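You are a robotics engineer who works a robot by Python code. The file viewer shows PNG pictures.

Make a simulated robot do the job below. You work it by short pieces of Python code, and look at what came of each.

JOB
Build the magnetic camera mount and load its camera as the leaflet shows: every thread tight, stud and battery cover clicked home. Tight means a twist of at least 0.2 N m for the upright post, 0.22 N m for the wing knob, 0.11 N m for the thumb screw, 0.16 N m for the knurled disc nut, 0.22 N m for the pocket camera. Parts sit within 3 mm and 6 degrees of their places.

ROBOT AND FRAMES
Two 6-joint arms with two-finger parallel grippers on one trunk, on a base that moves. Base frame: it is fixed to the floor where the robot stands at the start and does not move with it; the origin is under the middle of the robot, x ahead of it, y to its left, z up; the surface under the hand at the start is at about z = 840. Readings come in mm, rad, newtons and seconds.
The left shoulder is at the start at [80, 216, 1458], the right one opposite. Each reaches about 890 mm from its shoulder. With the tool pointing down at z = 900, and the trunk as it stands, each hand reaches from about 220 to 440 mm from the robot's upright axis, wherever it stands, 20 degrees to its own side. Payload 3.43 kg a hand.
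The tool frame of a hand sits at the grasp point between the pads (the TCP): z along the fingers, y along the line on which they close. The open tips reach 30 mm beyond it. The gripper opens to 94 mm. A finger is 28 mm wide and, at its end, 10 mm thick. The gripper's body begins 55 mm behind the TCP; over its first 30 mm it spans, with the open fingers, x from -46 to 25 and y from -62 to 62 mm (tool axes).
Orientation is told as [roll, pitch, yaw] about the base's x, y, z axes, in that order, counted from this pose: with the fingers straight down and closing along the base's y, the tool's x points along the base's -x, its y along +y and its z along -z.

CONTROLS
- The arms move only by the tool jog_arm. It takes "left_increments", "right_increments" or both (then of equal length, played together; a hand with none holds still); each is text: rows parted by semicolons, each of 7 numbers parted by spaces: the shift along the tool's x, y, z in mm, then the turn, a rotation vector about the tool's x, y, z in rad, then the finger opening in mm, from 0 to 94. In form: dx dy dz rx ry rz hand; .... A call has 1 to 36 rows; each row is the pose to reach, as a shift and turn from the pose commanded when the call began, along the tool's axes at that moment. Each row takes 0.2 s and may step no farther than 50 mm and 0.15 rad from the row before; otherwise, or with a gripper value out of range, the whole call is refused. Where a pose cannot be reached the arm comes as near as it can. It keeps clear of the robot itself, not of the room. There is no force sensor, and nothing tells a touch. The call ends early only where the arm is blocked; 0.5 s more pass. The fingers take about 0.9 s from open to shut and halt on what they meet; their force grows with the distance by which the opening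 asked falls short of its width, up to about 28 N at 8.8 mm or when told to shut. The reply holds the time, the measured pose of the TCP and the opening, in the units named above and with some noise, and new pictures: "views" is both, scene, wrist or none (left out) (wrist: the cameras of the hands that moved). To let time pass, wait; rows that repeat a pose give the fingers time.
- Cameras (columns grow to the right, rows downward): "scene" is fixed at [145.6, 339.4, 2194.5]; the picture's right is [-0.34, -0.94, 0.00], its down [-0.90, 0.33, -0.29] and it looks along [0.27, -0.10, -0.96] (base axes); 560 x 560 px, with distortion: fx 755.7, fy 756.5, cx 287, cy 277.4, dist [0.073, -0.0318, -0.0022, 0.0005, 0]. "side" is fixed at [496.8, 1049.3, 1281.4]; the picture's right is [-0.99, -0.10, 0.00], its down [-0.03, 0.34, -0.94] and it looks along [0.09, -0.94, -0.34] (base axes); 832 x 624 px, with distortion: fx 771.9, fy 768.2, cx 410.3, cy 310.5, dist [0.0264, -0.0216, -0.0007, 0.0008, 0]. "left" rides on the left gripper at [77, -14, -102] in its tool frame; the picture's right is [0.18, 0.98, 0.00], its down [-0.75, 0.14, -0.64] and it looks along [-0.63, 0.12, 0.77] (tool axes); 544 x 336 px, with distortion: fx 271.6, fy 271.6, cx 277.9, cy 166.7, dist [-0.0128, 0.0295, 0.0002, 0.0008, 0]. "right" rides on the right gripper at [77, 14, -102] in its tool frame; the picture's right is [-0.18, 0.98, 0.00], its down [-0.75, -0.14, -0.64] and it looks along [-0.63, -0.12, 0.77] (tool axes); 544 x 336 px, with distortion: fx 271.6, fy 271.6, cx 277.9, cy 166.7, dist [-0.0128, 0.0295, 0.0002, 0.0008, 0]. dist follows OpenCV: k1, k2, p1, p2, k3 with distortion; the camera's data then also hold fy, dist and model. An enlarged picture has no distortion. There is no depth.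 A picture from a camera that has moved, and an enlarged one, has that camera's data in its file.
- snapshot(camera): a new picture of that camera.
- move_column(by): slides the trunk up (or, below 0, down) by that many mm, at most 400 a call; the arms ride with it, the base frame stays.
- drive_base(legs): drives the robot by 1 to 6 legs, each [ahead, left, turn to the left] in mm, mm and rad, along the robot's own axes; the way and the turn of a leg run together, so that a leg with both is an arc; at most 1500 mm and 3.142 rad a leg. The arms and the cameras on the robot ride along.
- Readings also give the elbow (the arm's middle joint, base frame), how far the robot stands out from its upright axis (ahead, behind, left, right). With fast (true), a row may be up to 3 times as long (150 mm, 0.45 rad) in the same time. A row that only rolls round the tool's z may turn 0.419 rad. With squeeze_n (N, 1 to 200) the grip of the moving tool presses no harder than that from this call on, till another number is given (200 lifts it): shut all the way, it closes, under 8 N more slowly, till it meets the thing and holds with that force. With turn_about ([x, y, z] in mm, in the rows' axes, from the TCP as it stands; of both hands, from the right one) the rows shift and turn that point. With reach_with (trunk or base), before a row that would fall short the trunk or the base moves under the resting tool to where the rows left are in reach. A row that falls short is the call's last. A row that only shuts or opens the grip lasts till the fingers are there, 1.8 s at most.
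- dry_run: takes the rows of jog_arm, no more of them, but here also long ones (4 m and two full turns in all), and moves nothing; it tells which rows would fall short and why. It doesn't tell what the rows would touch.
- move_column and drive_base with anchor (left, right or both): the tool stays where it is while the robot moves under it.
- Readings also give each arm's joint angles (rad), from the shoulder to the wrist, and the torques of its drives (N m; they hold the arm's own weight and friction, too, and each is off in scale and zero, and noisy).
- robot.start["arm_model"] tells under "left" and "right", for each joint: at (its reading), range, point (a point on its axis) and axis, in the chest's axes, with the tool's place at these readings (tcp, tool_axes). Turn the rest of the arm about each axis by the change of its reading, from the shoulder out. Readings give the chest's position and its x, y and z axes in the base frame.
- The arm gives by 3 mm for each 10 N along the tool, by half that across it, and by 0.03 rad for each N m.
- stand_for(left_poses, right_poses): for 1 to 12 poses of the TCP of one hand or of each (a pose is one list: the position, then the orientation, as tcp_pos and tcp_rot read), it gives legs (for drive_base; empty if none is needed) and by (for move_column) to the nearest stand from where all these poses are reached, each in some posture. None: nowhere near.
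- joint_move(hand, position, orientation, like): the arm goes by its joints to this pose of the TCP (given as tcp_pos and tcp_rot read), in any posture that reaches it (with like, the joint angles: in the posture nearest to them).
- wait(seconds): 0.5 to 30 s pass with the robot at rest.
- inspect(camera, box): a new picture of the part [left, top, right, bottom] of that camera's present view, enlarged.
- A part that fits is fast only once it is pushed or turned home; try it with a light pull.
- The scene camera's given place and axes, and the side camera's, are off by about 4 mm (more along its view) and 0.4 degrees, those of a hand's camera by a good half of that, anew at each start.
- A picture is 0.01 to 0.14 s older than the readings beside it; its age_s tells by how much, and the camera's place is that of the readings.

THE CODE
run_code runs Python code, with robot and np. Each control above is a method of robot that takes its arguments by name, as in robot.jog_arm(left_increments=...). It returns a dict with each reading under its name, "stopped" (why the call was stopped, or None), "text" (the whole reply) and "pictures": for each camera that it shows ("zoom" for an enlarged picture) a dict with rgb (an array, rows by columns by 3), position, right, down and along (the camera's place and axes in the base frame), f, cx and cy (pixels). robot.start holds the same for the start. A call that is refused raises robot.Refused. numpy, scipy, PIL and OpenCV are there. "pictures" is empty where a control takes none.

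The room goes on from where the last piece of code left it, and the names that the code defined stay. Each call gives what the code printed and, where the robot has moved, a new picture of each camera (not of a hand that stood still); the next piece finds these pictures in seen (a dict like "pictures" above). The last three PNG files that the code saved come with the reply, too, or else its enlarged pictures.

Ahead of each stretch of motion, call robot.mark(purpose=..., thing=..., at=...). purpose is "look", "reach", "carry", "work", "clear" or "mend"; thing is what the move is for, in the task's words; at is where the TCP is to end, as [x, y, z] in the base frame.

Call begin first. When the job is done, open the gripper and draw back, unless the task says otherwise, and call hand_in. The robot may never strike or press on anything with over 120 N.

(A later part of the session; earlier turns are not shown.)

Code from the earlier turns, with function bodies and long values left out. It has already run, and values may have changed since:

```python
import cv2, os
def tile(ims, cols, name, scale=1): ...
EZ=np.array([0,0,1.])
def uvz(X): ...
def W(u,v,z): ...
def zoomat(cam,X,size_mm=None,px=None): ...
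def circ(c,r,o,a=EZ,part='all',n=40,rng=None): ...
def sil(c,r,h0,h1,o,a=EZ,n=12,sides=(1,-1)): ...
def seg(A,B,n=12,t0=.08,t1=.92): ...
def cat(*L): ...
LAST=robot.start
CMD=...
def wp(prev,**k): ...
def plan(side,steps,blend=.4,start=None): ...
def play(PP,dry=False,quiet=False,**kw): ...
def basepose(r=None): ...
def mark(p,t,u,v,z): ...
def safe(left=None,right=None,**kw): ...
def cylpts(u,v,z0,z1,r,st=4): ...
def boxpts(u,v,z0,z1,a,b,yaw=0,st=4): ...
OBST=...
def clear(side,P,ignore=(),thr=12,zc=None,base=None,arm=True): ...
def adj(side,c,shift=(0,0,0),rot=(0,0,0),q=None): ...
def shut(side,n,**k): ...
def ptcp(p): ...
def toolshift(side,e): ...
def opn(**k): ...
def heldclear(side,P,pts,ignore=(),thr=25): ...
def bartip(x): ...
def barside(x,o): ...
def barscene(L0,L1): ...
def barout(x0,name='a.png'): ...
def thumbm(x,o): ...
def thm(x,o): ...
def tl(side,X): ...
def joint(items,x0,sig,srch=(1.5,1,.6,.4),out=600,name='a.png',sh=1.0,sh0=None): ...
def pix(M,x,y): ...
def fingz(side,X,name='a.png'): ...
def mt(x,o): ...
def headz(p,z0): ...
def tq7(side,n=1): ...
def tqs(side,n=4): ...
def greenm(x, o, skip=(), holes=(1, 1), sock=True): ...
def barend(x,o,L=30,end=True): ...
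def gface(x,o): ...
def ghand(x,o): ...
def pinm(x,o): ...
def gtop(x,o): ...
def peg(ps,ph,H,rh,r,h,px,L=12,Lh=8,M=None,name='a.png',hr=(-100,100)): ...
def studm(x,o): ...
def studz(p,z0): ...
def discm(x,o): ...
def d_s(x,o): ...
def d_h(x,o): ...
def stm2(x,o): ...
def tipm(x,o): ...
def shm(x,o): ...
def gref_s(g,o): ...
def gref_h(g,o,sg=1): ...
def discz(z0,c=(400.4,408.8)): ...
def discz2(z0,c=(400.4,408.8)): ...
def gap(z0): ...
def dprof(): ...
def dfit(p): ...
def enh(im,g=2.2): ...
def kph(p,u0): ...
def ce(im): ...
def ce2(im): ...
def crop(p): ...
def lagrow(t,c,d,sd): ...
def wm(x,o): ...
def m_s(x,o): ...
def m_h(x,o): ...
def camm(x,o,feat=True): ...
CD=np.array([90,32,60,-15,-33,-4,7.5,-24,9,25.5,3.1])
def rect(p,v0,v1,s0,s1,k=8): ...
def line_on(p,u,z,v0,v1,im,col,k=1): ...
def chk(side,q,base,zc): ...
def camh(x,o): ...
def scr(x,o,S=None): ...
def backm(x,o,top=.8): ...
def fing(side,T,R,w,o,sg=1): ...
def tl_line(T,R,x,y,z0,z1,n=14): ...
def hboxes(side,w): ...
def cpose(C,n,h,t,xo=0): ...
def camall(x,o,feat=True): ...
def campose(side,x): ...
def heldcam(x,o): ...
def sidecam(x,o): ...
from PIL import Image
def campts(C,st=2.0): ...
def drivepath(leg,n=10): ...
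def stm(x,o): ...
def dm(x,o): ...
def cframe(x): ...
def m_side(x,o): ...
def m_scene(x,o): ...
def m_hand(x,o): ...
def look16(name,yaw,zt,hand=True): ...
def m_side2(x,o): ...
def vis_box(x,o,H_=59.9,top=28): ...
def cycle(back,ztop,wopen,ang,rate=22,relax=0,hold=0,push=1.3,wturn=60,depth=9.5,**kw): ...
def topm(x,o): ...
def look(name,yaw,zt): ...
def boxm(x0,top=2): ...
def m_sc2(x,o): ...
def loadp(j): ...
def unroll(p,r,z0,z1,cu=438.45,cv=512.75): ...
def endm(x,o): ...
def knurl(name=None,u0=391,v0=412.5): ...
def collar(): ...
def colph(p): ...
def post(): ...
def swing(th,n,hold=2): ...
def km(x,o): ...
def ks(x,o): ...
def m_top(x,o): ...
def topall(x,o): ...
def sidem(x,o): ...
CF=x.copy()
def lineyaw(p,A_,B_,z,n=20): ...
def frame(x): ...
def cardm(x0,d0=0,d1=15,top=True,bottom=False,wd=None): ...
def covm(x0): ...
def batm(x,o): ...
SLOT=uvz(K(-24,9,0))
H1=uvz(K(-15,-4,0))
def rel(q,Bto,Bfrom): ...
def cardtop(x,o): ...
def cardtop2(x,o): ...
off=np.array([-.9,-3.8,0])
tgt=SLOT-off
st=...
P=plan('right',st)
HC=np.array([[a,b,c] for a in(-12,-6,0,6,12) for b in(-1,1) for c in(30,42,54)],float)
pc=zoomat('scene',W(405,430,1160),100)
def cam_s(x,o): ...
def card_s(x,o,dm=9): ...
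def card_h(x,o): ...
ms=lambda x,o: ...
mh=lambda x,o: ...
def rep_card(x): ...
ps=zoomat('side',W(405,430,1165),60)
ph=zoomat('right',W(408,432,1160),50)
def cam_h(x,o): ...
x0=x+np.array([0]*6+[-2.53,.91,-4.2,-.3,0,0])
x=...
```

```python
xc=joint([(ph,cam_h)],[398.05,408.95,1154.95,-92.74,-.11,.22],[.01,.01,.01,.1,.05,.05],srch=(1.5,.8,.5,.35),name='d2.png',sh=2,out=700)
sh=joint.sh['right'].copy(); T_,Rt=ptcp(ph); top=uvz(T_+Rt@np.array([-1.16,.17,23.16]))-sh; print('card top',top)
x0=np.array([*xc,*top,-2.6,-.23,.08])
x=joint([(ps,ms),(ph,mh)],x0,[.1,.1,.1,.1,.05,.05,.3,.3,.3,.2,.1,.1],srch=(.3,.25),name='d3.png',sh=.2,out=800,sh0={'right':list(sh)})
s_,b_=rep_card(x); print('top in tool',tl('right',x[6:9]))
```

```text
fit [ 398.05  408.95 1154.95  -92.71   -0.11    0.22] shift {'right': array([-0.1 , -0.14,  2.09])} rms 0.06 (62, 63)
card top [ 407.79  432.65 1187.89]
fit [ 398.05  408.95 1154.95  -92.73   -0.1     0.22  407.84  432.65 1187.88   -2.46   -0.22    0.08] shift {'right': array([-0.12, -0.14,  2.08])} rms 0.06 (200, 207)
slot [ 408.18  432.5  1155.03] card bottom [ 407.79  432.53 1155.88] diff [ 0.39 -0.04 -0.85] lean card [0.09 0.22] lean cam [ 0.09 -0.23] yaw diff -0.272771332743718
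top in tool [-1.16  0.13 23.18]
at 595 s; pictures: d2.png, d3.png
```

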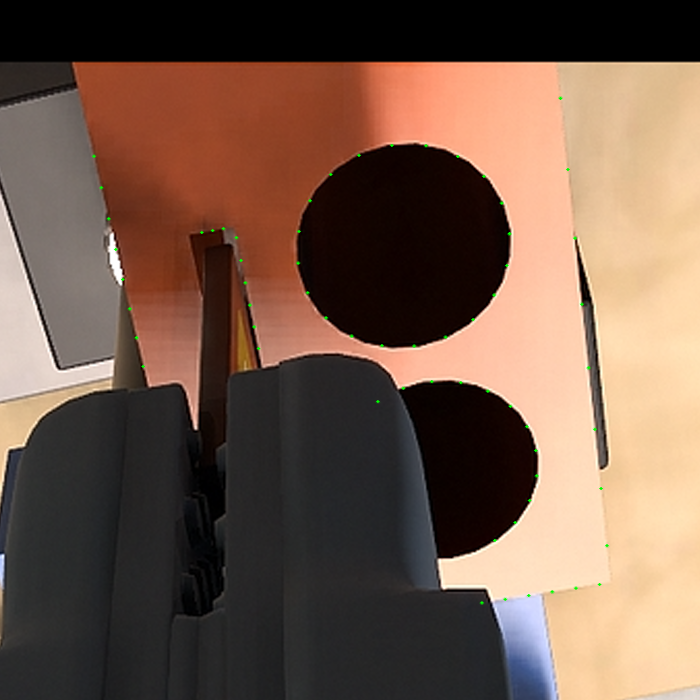

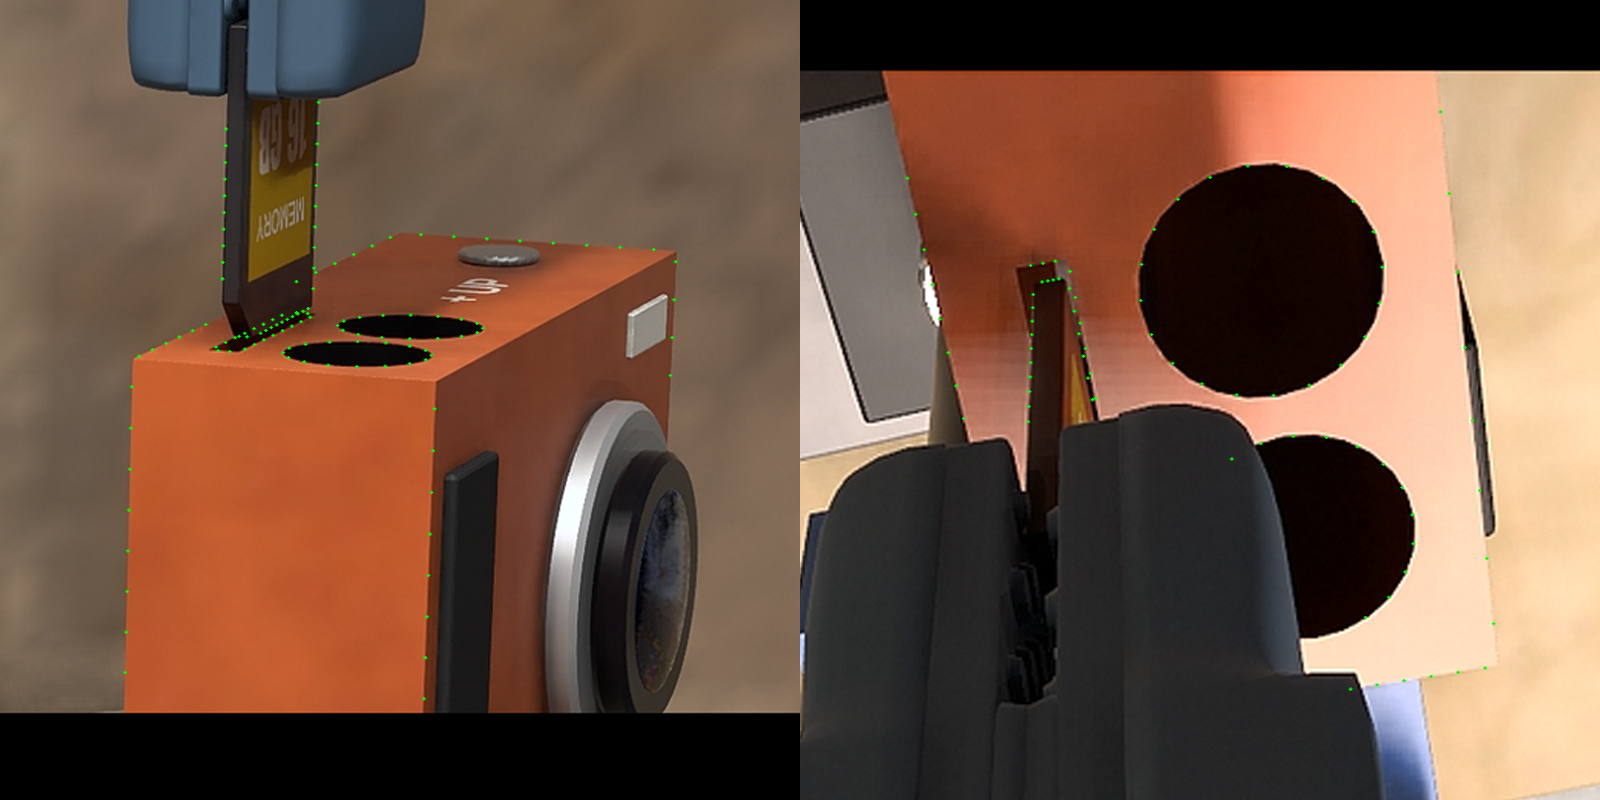

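```python
r=safe(right=[dict(du=.33,dyaw=-.15,t=.2),dict(t=.1),dict(dz=-4.5,sp=15),dict(t=.2)],blend=.2)
ps=zoomat('side',W(405,430,1165),60); ph=zoomat('right',W(408,432,1160),50)
tile([ps['rgb'],cv2.resize(ph['rgb'],None,fx=1.85,fy=1.85,interpolation=cv2.INTER_CUBIC)],2,'d4.png')
```

```text
t=595.8 right at [ 408.86  432.49 1206.5    86.74    0.06    0.      1.2 ] err [ 1.72 -4.76 -0.3  -0.11  0.06  0.  ] zc 1501.9 j6,7 [-1.787, -0.398] tq [1.2, 24.81, -1.34, 7.19, 0.07, 0.25, 0.02]
at 596 s; pictures: scene, right, side
```

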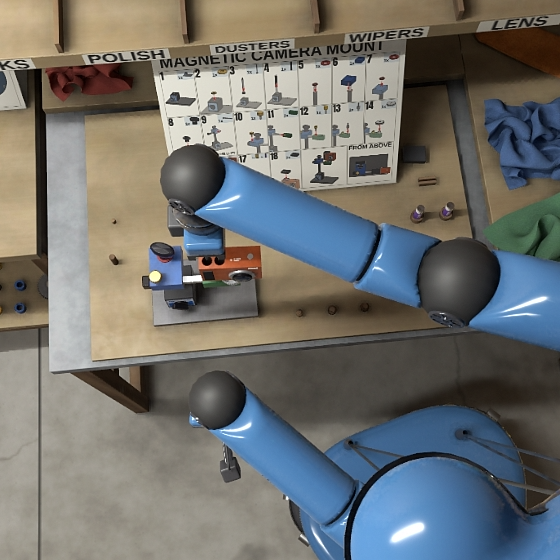

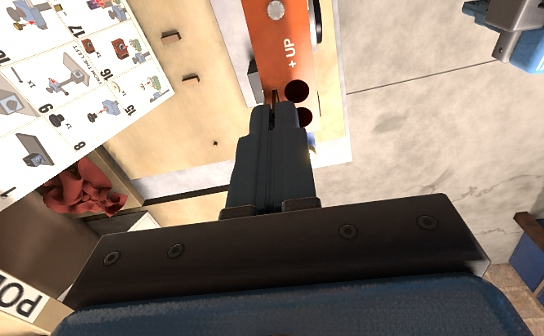

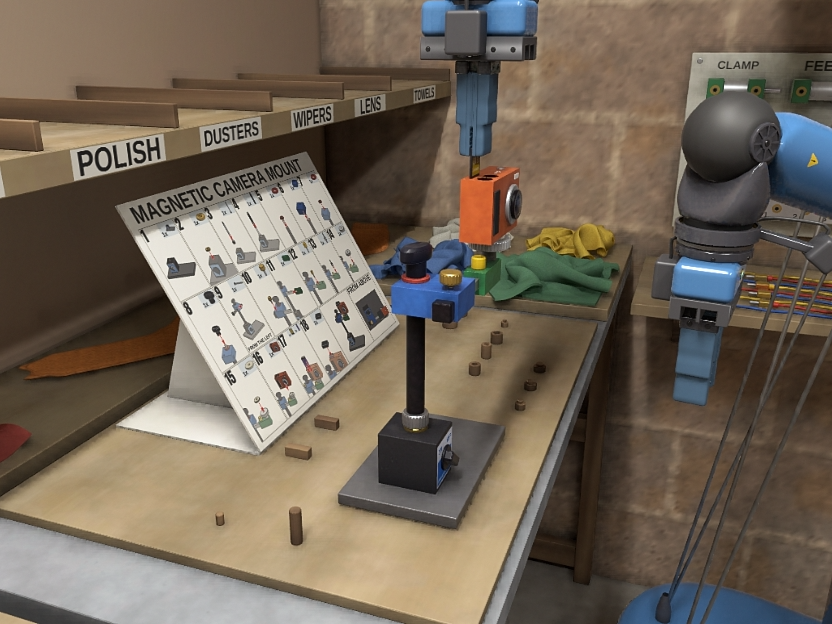

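```python
r=safe(right=[dict(dz=-20.3,sp=35),dict(t=.2)],blend=.3)
ps1=zoomat('side',W(405,430,1165),60)
tq=r['right_joint torques']; assert tq[1]>22, tq
r=play({'right':np.array([wp(CMD['right'],w=10)]*2)})
ps=zoomat('side',W(405,430,1165),60)
tile([ps1['rgb'],ps['rgb']],2,'d15.png')
```

```text
t=597.1 right at [ 410.48  433.01 1187.6    86.74    0.06    0.      1.2 ] err [ 3.34 -4.23  1.1  -0.11  0.06  0.  ] zc 1501.9 j6,7 [-1.735, -0.398] tq [1.02, 24.89, -1.23, 7.01, 0.01, 0.27, 0.06]
t=598.1 right at [ 408.85  433.31 1185.2    86.74    0.06    0.11   10.3 ] err [ 1.71 -3.93 -1.3  -0.11  0.06  0.11] zc 1501.9 j6,7 [-1.735, -0.396] tq [0.96, 24.2, -1.17, 7.09, 0.05, 0.24, 0.06]
at 598 s; pictures: scene, right, side, d15.png
```

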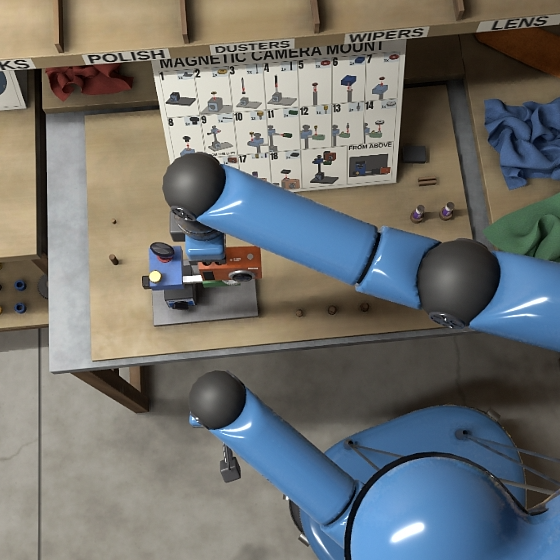

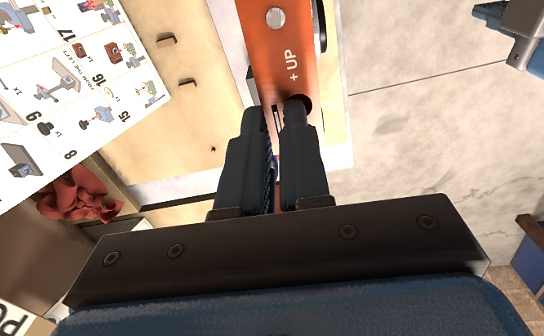

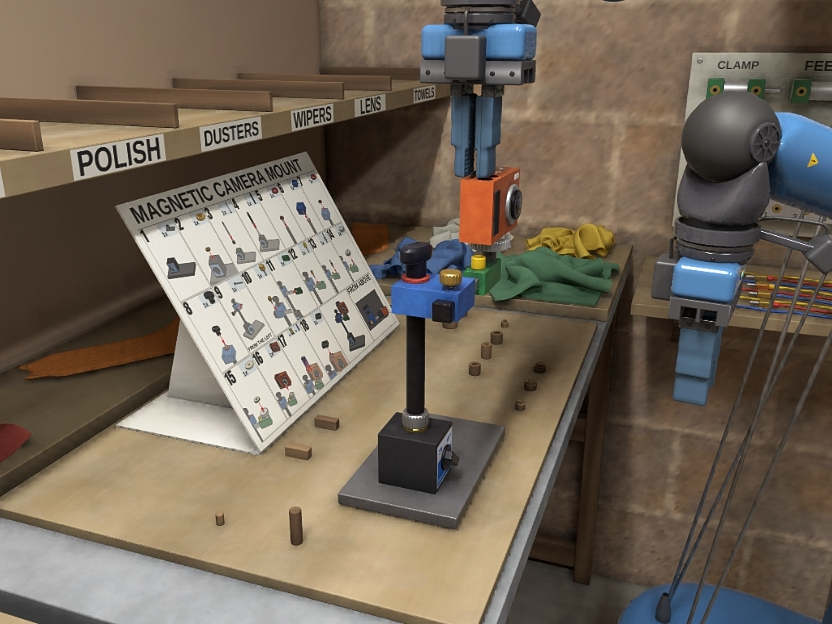

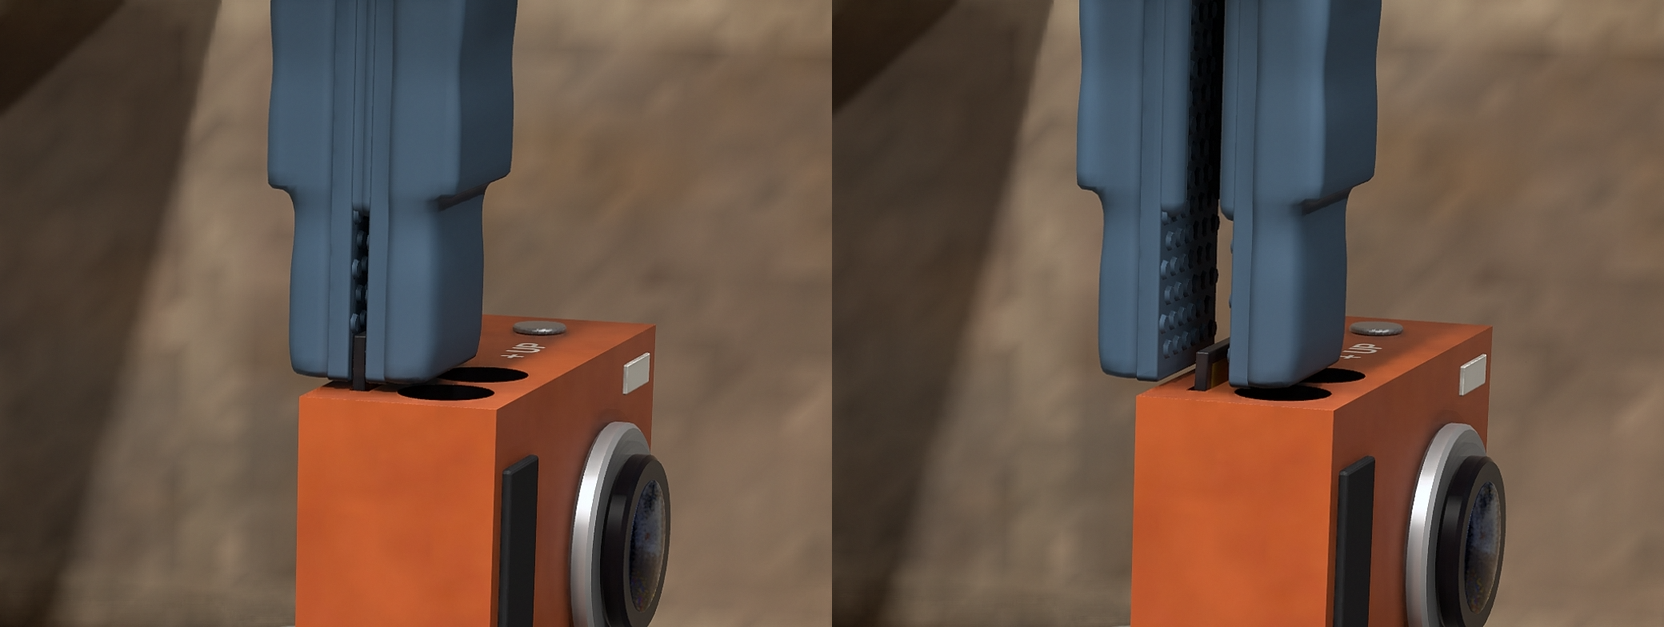

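```python
OBST['card']=boxpts(409,432.5,1155,1161,2.1,24,-2.7,2)
OBST['cardholder']=boxpts(613,34,852,864,14,32,0,3)
mark('clear','memory card',430,420,1205)
st=[dict(dz=18,sp=90),dict(u=470,v=385,z=1200,w=20),dict(u=560,v=270,z=1140,w=28),dict(u=560,v=110,z=1020),dict(u=543.9,v=67.8,z=945,yaw=87,sp=170),dict(t=.25)]
P=plan('right',st); print(len(P)); clear('right',P,thr=30); print([chk('right',q_,basepose(),1502) for q_ in P])
mark('reach','battery',543,64,924)
r=safe(right=st)
ph=zoomat('right',W(543,64,890),50)
def bath(x,o):
    c=W(*x[:3]); return cat(circ(c-EZ*.5,7.05,o,n=14,rng=(100,260)),sil(c,7.05,-32,-3,o,n=10),circ(c-EZ*11.5,7.05,o,n=8,rng=(-50,50)))
def batp(x,o):
    c=W(*x[:3]); return cat(circ(c-EZ*.5,7.05,o,n=14,rng=(100,260)),sil(c,7.05,-32,-3,o,n=10))
x=joint([(ph,batp)],[543,64,901.5],[.01,.01,.01],srch=(2.5,1.5,1,.6,.4),name='d16.png',sh=1.5,out=600)
e=tl('right',x); print('in tool',e)
```

```text
17
clearance right {'bat1': (14.1, 'f+', 16.0), 'camera': (6.2, 'f+', 0.0), 'card': (1.8, 'f-', 0.0)}
[(0.295, 674), (0.252, 670), (0.201, 663), (0.167, 656), (0.15, 648), (0.149, 642), (0.159, 637), (0.161, 629), (0.16, 615), (0.171, 604), (0.195, 595), (0.234, 590), (0.289, 591), (0.354, 594), (0.397, 598), (0.407, 599), (0.407, 599)]
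t=601.9 right at [546.09  62.19 945.3   86.69   0.23  -0.17  28.2 ] err [ 2.19 -5.61  0.3  -0.31  0.23 -0.17] zc 1503.5 j6,7 [-1.599, -1.033] tq [0.71, 15.85, -1.15, 7.3, 0.02, 0.14, 0.09]
fit [543.   64.  901.5] shift {'right': array([ 0.63, -0.92, -1.64])} rms 0.13 (32, 34)
in tool [-1.67  2.47 45.34]
at 602 s; pictures: scene, right, side, d16.png
```

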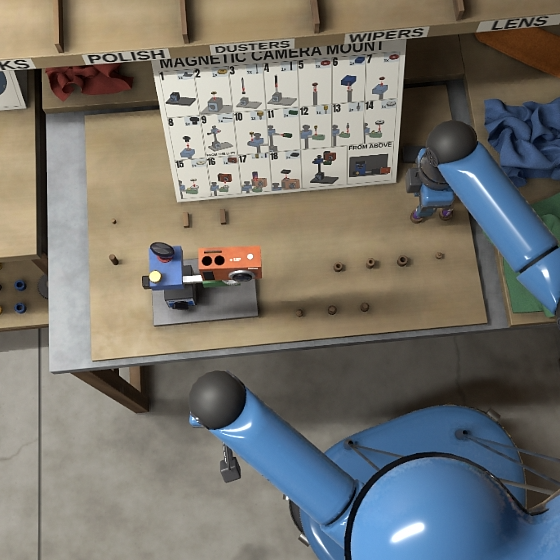

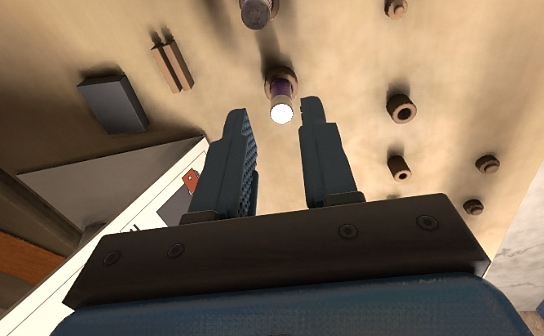

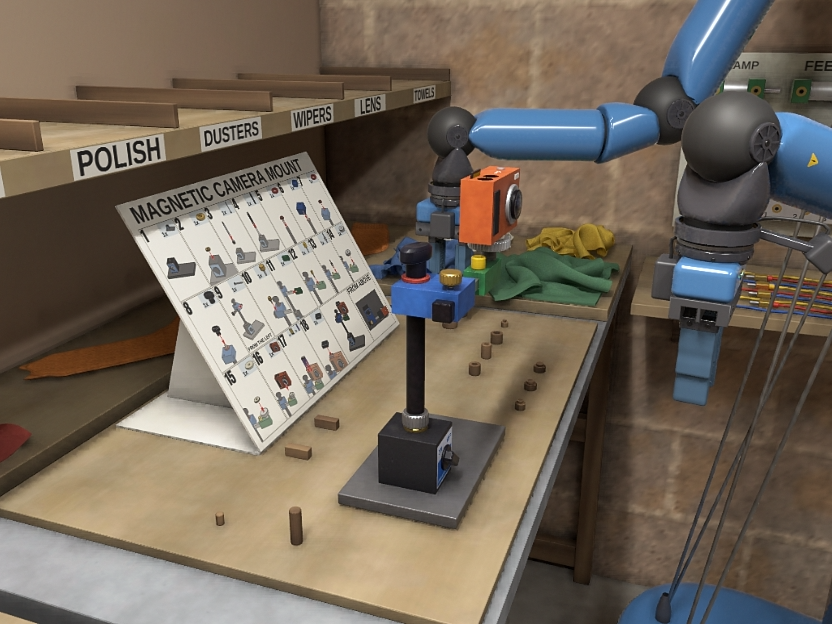

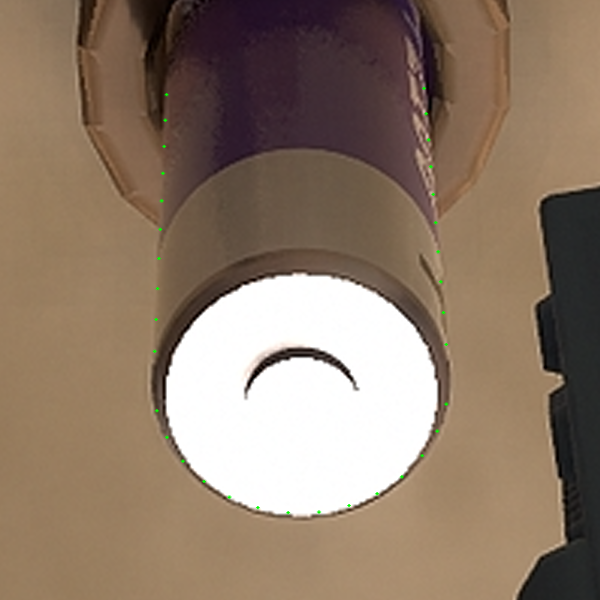

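```python
ts=toolshift('right',[-1.0,2.6,0]); ts['dz']=-10
r=safe(right=[dict(**ts,sp=80),dict(z=923.8,w=24,sp=70),dict(t=.15)],blend=.3,quiet=True)
r=shut('right',20)
ph0=zoomat('right',W(543,64,890),50)
del OBST['bat1']; OBST['hold1']=cylpts(543,64,852,868,12.5) if False else boxpts(543,64,852,868,25,25,0,4)
offc=np.array([2.0,-4.4,-.2])   # true minus commanded near the camera
tgt=H1+[.7,0,0]-offc
st=[dict(dz=22,sp=70),dict(z=985,sp=160),dict(u=565,v=150,z=1070,sp=220),dict(u=555,v=300,z=1190),dict(u=465,v=398,z=1234),dict(u=tgt[0],v=tgt[1],z=1233,sp=130),dict(t=.3)]
P=plan('right',st); print(len(P)); clear('right',P,thr=30)
HB=np.array([[7*np.cos(a),7*np.sin(a),c] for a in np.arange(0,6.28,.5) for c in(30,45,60,72)],float); heldclear('right',P,HB,thr=20)
print([chk('right',q_,basepose(),1502) for q_ in P])
play({'right':P},dry=True)
Image.fromarray(cv2.resize(ph0['rgb'],None,fx=2,fy=2,interpolation=cv2.INTER_CUBIC)).save('d17.png')
```

```text
t=605.4 right at [542.63  63.97 924.3   86.69   0.11  -0.17  12.7 ] err [ 1.28 -4.96  0.5  -0.31  0.11 -0.17] zc 1503.5 j6,7 [-1.532, -1.026] tq [0.88, 14.93, -1.28, 6.83, 0.08, 0.27, 0.06]
20
clearance right {'hold1': (29.4, 'f+', 0.0)}
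held {'table': (3.6, np.float64(0.0)), 'camera': (6.1, np.float64(18.0)), 'card': (0.3, np.float64(16.3)), 'hold1': (0.8, np.float64(0.0))}
[(0.462, 607), (0.425, 601), (0.356, 588), (0.276, 578), (0.214, 577), (0.169, 584), (0.134, 592), (0.108, 600), (0.094, 611), (0.095, 625), (0.106, 638), (0.109, 646), (0.11, 650), (0.122, 656), (0.125, 658), (0.113, 656), (0.105, 655), (0.103, 654), (0.102, 654), (0.102, 654)]
20 rows: every row is in reach
at 605 s; pictures: scene, right, side, d17.png
```

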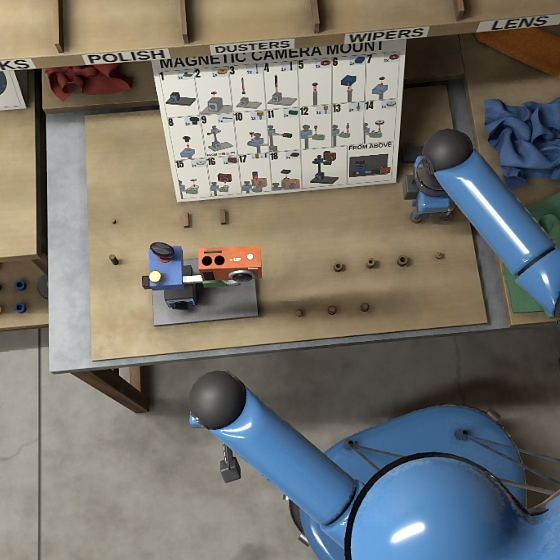

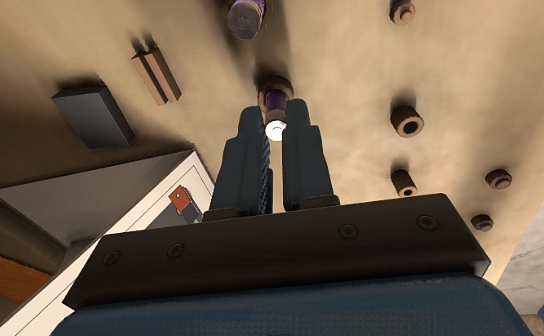

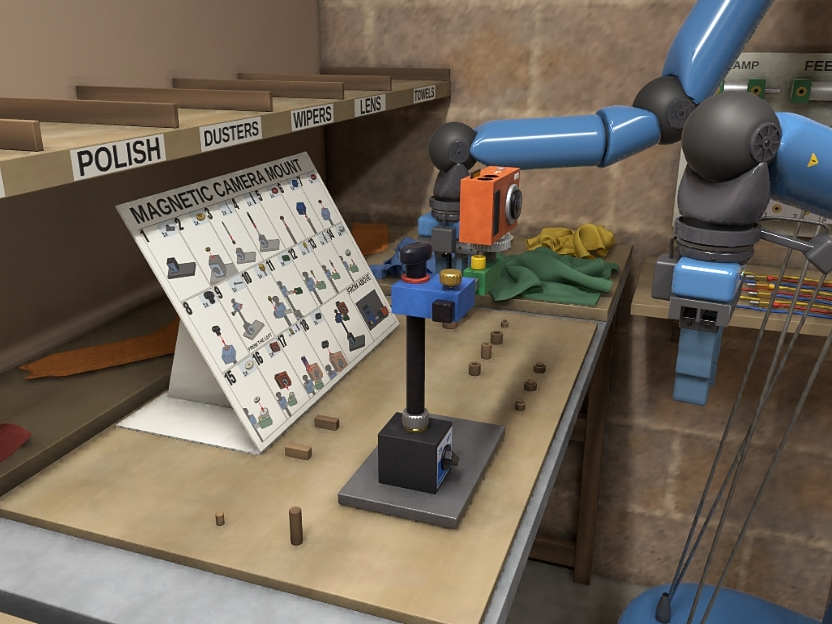

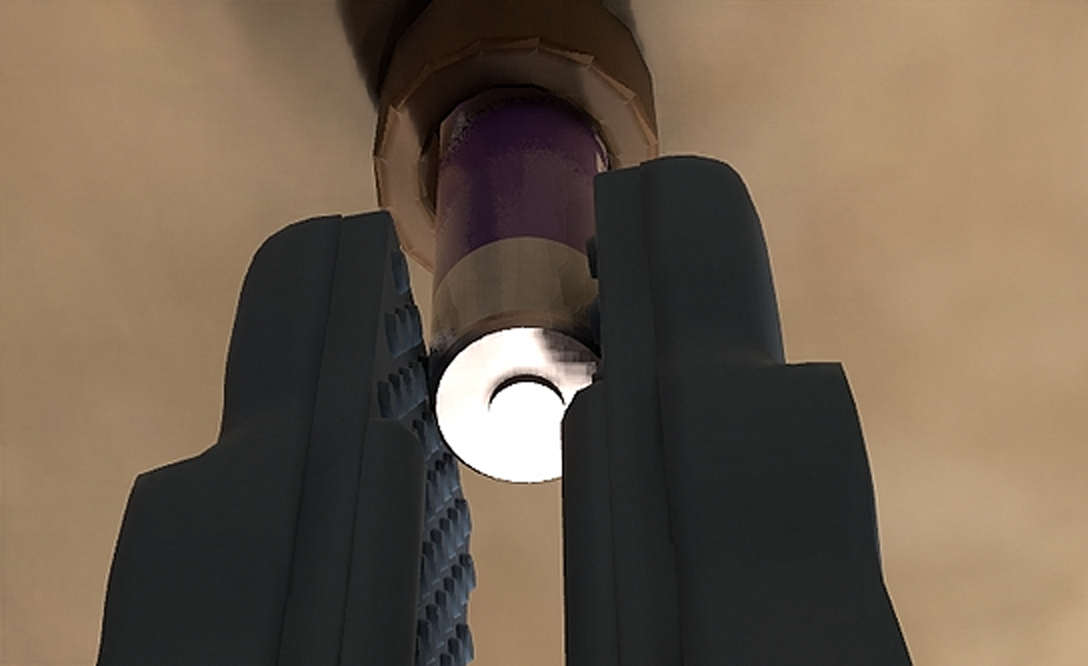

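```python
st=[dict(dz=22,sp=70),dict(z=985,sp=160),dict(u=565,v=150,z=1070,sp=220),dict(u=555,v=305,z=1195),dict(u=465,v=400,z=1242),dict(u=tgt[0],v=tgt[1],z=1241,sp=140),dict(z=1231,sp=45),dict(t=.3)]
P=plan('right',st); heldclear('right',P+np.r_[offc,0,0,0,0],HB,thr=20); print(min(chk('right',q_,basepose(),1502)[0] for q_ in P))
mark('carry','battery',H1[0],H1[1],1192)
r=safe(right=st)
ps=zoomat('side',W(398,428,1172),75); ph=zoomat('right',W(396,424,1165),50)
Image.fromarray(ps['rgb']).save('e1.png'); Image.fromarray(cv2.resize(ph['rgb'],None,fx=2,fy=2,interpolation=cv2.INTER_CUBIC)).save('e2.png')
```

```text
held {'table': (3.3, np.float64(0.0)), 'camera': (3.9, np.float64(19.0)), 'card': (3.9, np.float64(16.7)), 'hold1': (1.2, np.float64(0.0))}
0.092
t=609.7 right at [ 396.23  424.25 1230.8    86.69    0.11   -0.17   12.7 ] err [ 2.5  -4.32 -0.2  -0.31  0.11 -0.17] zc 1503.5 j6,7 [-1.92, -0.386] tq [0.99, 23.77, -1.31, 7.21, 0.07, 0.21, 0.02]
at 610 s; pictures: scene, right, side, e1.png, e2.png
```

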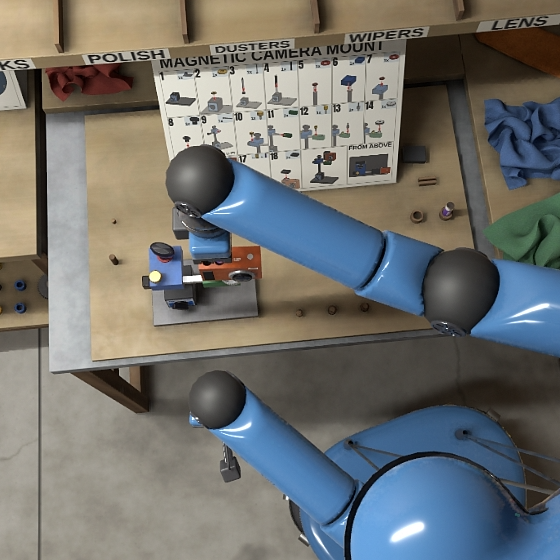

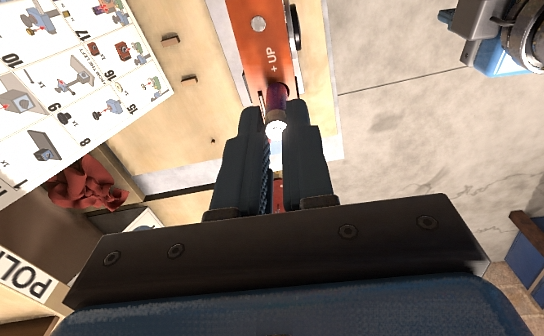

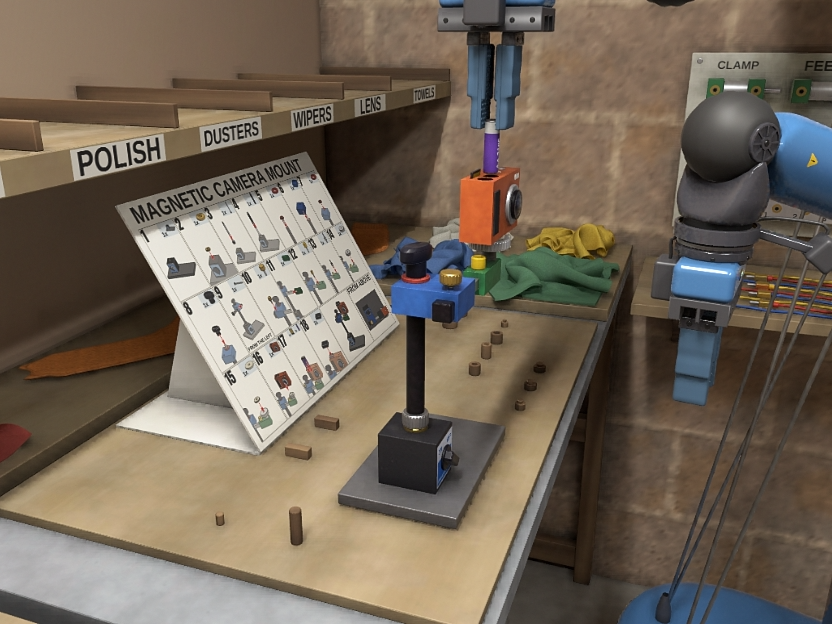

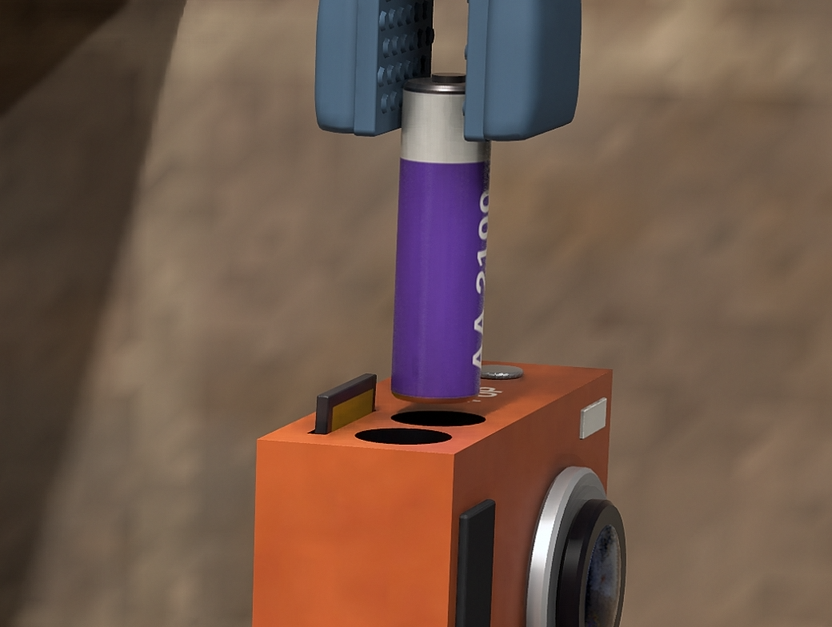

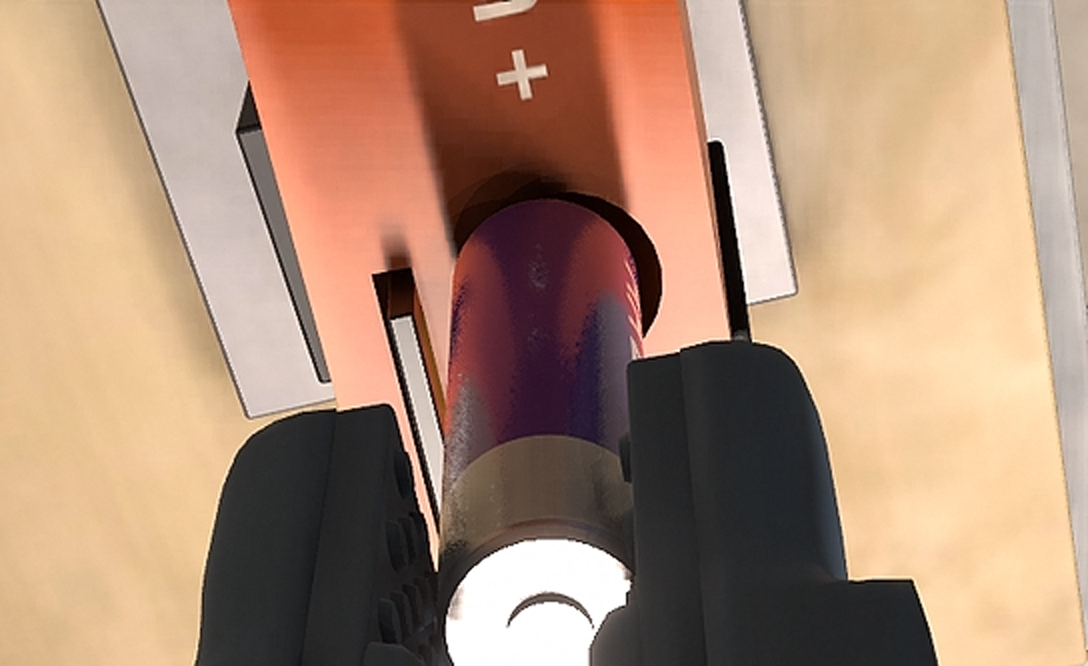

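```python
def bax(x): a=W(np.radians(x[3]),np.radians(x[4]),1.); return W(*x[:3]),a/np.linalg.norm(a)
def bat_s(x,o):
    c,a=bax(x); return cat(sil(c,7.05,5,38,o,a,n=12),circ(c+a*x[5],7.05,o,a,n=12,rng=(-70,70)),circ(c+a*x[6],7.05,o,a,n=12,rng=(-70,70)))
def bat_h(x,o):
    c,a=bax(x); return cat(sil(c,7.05,3,14,o,a,n=8),circ(c+a*x[5],7.05,o,a,n=14,rng=(-60,60)),circ(c+a*x[6],7.05,o,a,n=12,rng=(-50,50)))
def camB_s(x,o):
    K,R,c=frame(x); g=CD
    return cat(seg(K(-45,16,0),K(-32,16,0),5),seg(K(45,-3,0),K(45,-16,0),5),seg(K(-45,16,0),K(-45,16,25),8),seg(K(-45,-16,0),K(-45,-16,25),8),seg(K(45,-16,0),K(45,-16,15),4),
      circ(K(g[3],g[5],0),g[6],o,R[:,2],n=16),circ(K(g[4],g[5],0),g[6],o,R[:,2],n=16))
def camB_h(x,o):
    K,R,c=frame(x); g=CD; s0=lambda a,b: K(g[7]+a*g[9]/2,g[8]+b*g[10]/2,0)
    return cat(seg(K(-20,16,0),K(5,16,0),10),seg(K(-18,-16,0),K(3,-16,0),10),circ(K(g[3],g[5],0),g[6],o,R[:,2],n=14,rng=(-105,-15)),seg(s0(1,-1),s0(1,1),3,.25,.75),seg(s0(1,1),s0(.7,1),3))
msB=lambda x,o: cat(camB_s(x[:6],o),bat_s(x[6:],o)); mhB=lambda x,o: cat(camB_h(x[:6],o),bat_h(x[6:],o))
x0=[398.8,408.8,1154.95,-92.5,-.1,.22, 396,424.2,1158.5,0,0,.7,38]
x=joint([(ps,msB),(ph,mhB)],x0,[.7,.4,.3,.5,.3,.2, 2,2,1.5,1,1,.01,1],srch=(1.5,1,.7,.5,.35),name='e3.png',sh=2,out=800)
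def rep_bat(x,k):
    Kc,Rc,cc=frame(x[:6]); h=uvz(Kc(CD[k],CD[5],0)); print('hole',h,'bottom',x[6:9],'diff',h-x[6:9],'lean',x[9:11],'cam lean',np.degrees(uvz(Rc[:,2])[:2]),'in tool',tl('right',x[6:9])); return h-x[6:9]
d_=rep_bat(x,3)
```

```text
fit [ 398.13  408.8  1154.95  -92.92   -0.02    0.22  396.04  422.01 1158.31   -0.46    0.12    0.7    37.24] shift {'right': array([-0.45,  0.4 ,  1.57])} rms 0.07 (188, 192)
hole [ 394.9   423.99 1155.01] bottom [ 396.04  422.01 1158.31] diff [-1.14  1.98 -3.29] lean [-0.46  0.12] cam lean [ 0.   -0.22] in tool [ 0.62 -0.31 71.59]
at 610 s; pictures: e3.png
```

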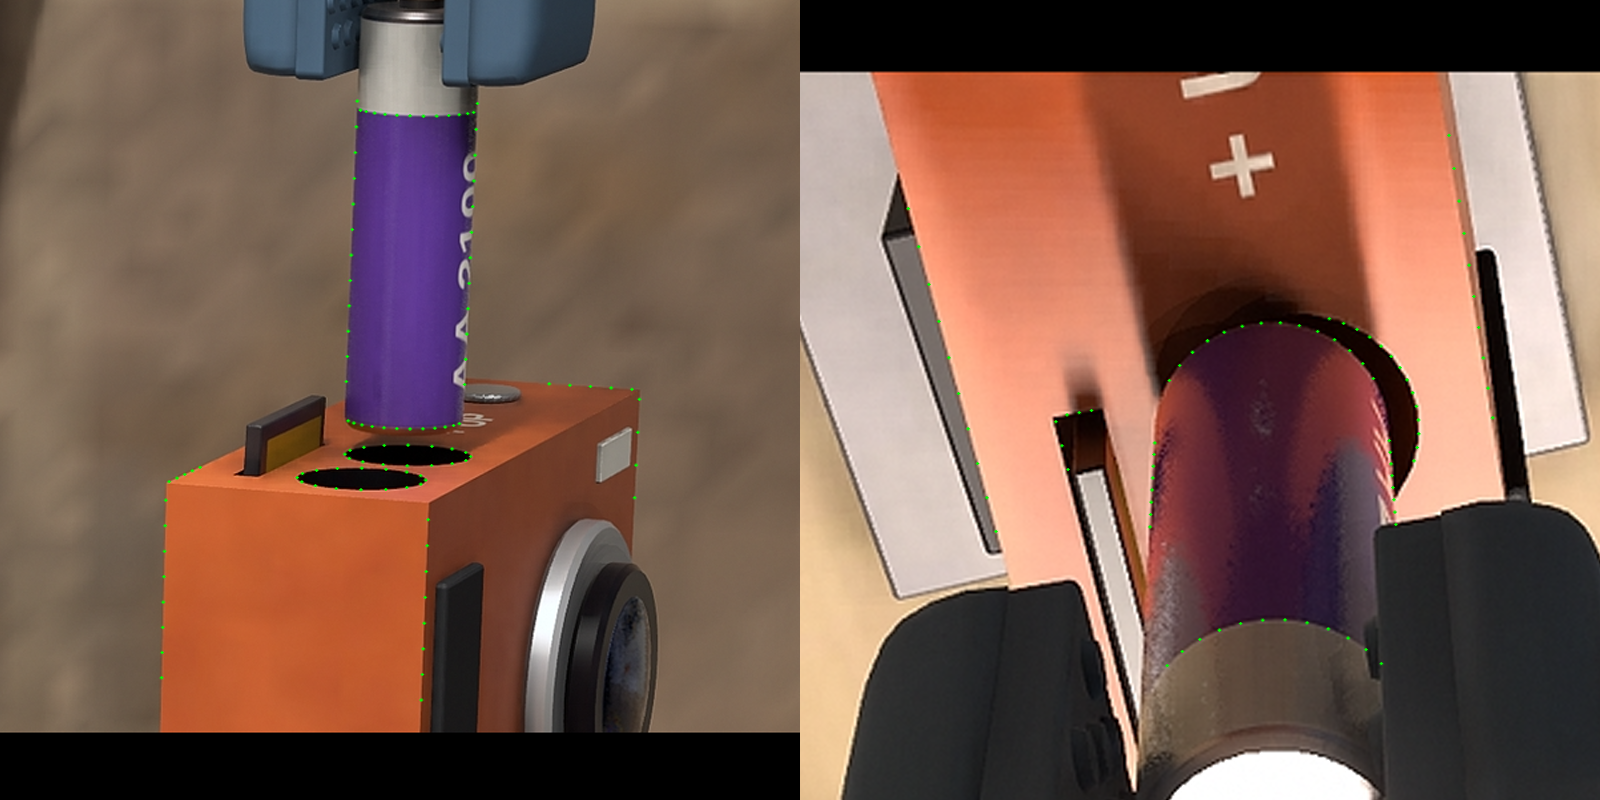

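```python
def insert_bat(d_,lean,gap):
    q=CMD['right']; c=q[:3]-[0,0,71.6]
    a=adj('right',c,shift=(d_[0],d_[1],-(gap-1.5)),rot=(lean[1],-lean[0],0))
    r=safe(right=[dict(**a,sp=15,t=.3),dict(t=.2),dict(dz=-5.5,sp=20),dict(t=.2)],blend=.2)
    return r
t0=LAST['right_joint torques']
r=insert_bat([-1.05,1.95],[-.4,.25],3.3)
ps1=zoomat('side',W(398,428,1172),75)
assert r['right_joint torques'][1]>t0[1]-1.5, 'load'
# battery bottom is now 4 mm in; tips are 41.6 above it -> 37.6 above the top; stop with the tips 7.3 above the top
r=safe(right=[dict(dz=-30.3,sp=45),dict(t=.2)],blend=.3)
ps2=zoomat('side',W(398,428,1172),75)
tile([ps1['rgb'],ps2['rgb']],2,'e4.png')
```

```text
t=611.2 right at [ 395.34  425.26 1223.7    86.74    0.11    0.34   12.7 ] err [ 2.17 -4.95  0.   -0.26 -0.11 -0.07] zc 1503.5 j6,7 [-1.897, -0.384] tq [1.07, 24.51, -1.22, 6.83, 0.07, 0.28, 0.04]
t=612.4 right at [ 395.95  425.31 1193.2    86.74    0.11    0.34   12.7 ] err [ 2.78 -4.89 -0.2  -0.26 -0.11 -0.07] zc 1503.5 j6,7 [-1.827, -0.386] tq [1.23, 23.51, -1.27, 6.8, 0.09, 0.32, 0.02]
at 612 s; pictures: scene, right, side, e4.png
```

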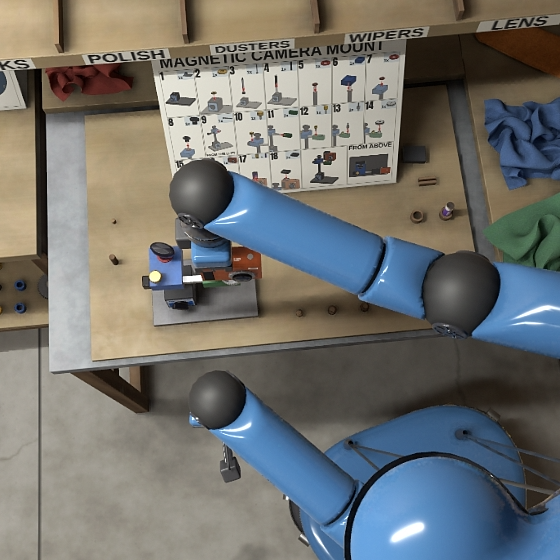

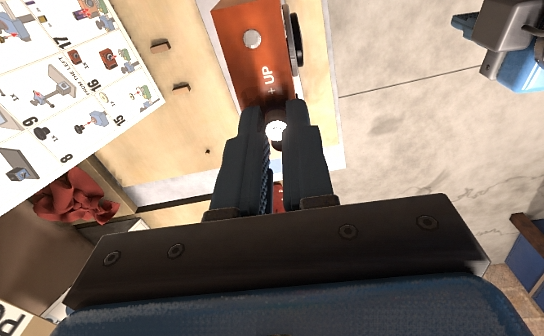

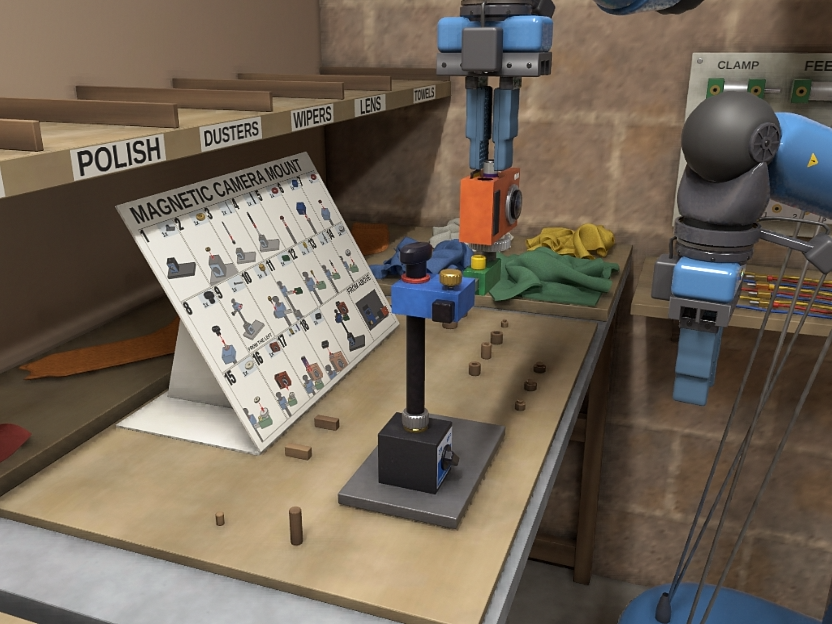

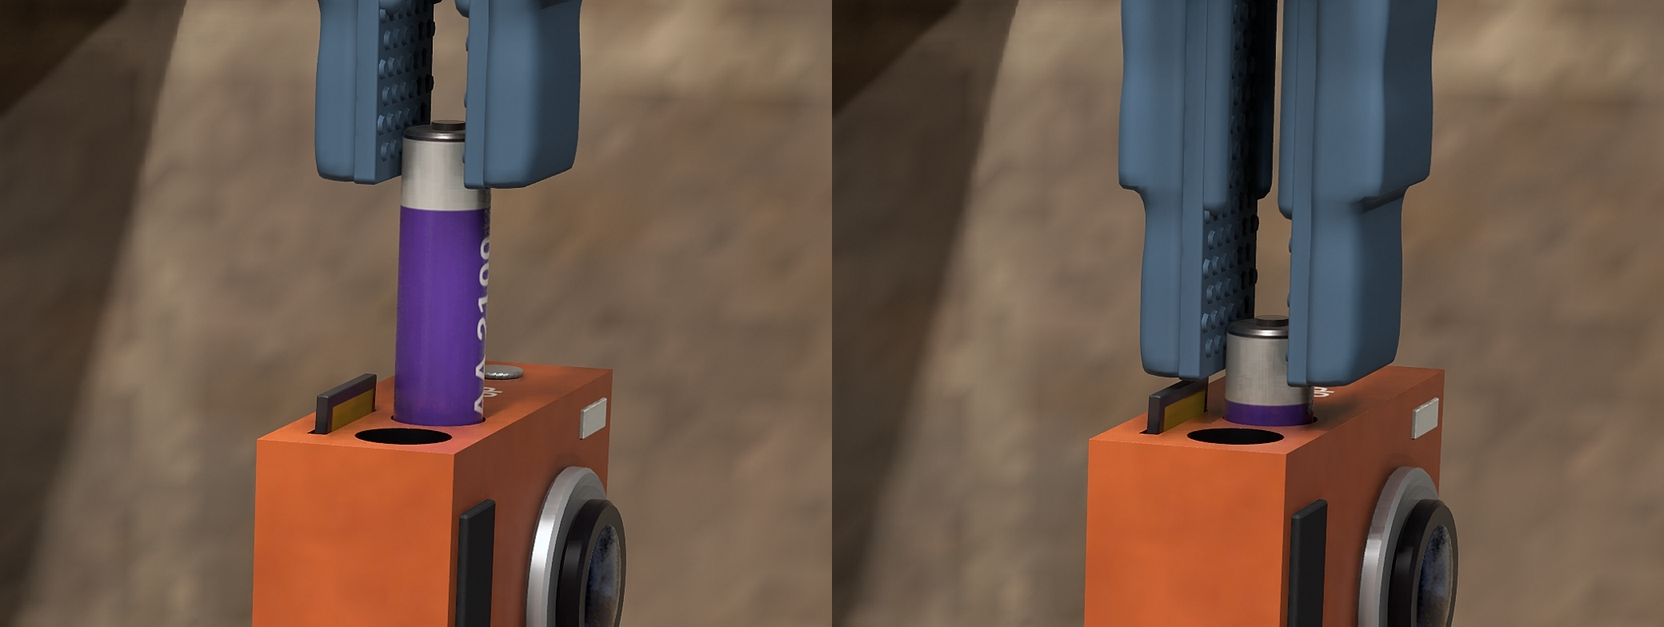

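```python
mark('clear','battery',430,415,1210)
r=play({'right':np.array([wp(CMD['right'],w=22)]*2)},quiet=True)
ps1=zoomat('side',W(398,428,1165),60)
OBST['batA']=boxpts(395,424,1155,1162,14,14,0,2)
st=[dict(dz=14,sp=90,tilt=0,roll=0),dict(u=465,v=385,z=1205,w=26),dict(u=560,v=265,z=1140,w=28),dict(u=560,v=70,z=1020),dict(u=541.3,v=14.1,z=945,yaw=87,sp=170),dict(t=.25)]
P=plan('right',st); print(len(P)); clear('right',P,thr=30); print(min(chk('right',q_,basepose(),1502)[0] for q_ in P))
mark('reach','battery',543,9.2,924)
r=safe(right=st)
ph=zoomat('right',W(543,9.2,890),50)
x=joint([(ph,batp)],[543,9.2,901.5],[.01,.01,.01],srch=(2.5,1.5,1,.6,.4),name='e5.png',sh=1.5,out=600)
e=tl('right',x); print('in tool',e)
ps=zoomat('side',W(398,428,1160),60); pc=zoomat('scene',W(400,425,1155),80)
tile([ps['rgb'],pc['rgb']],2,'e6.png')
```

```text
18
clearance right {'bat2': (13.6, 'f-', 16.0), 'camera': (12.7, 'f-', 0.0), 'card': (6.6, 'f-', 0.0), 'batA': (6.0, 'f-', 0.0)}
0.122
t=617.4 right at [541.78   9.93 944.    86.86  -0.17   0.29  27.9 ] err [ 0.48 -4.17 -1.   -0.14 -0.17  0.29] zc 1503.5 j6,7 [-1.641, -1.131] tq [1.25, 14.45, -1.25, 6.79, 0.0, 0.32, 0.01]
fit [543.    9.2 901.5] shift {'right': array([-0.22, -1.88, -1.47])} rms 0.14 (31, 34)
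in tool [ 0.66 -1.96 45.24]
at 617 s; pictures: scene, right, side, e5.png, e6.png
```

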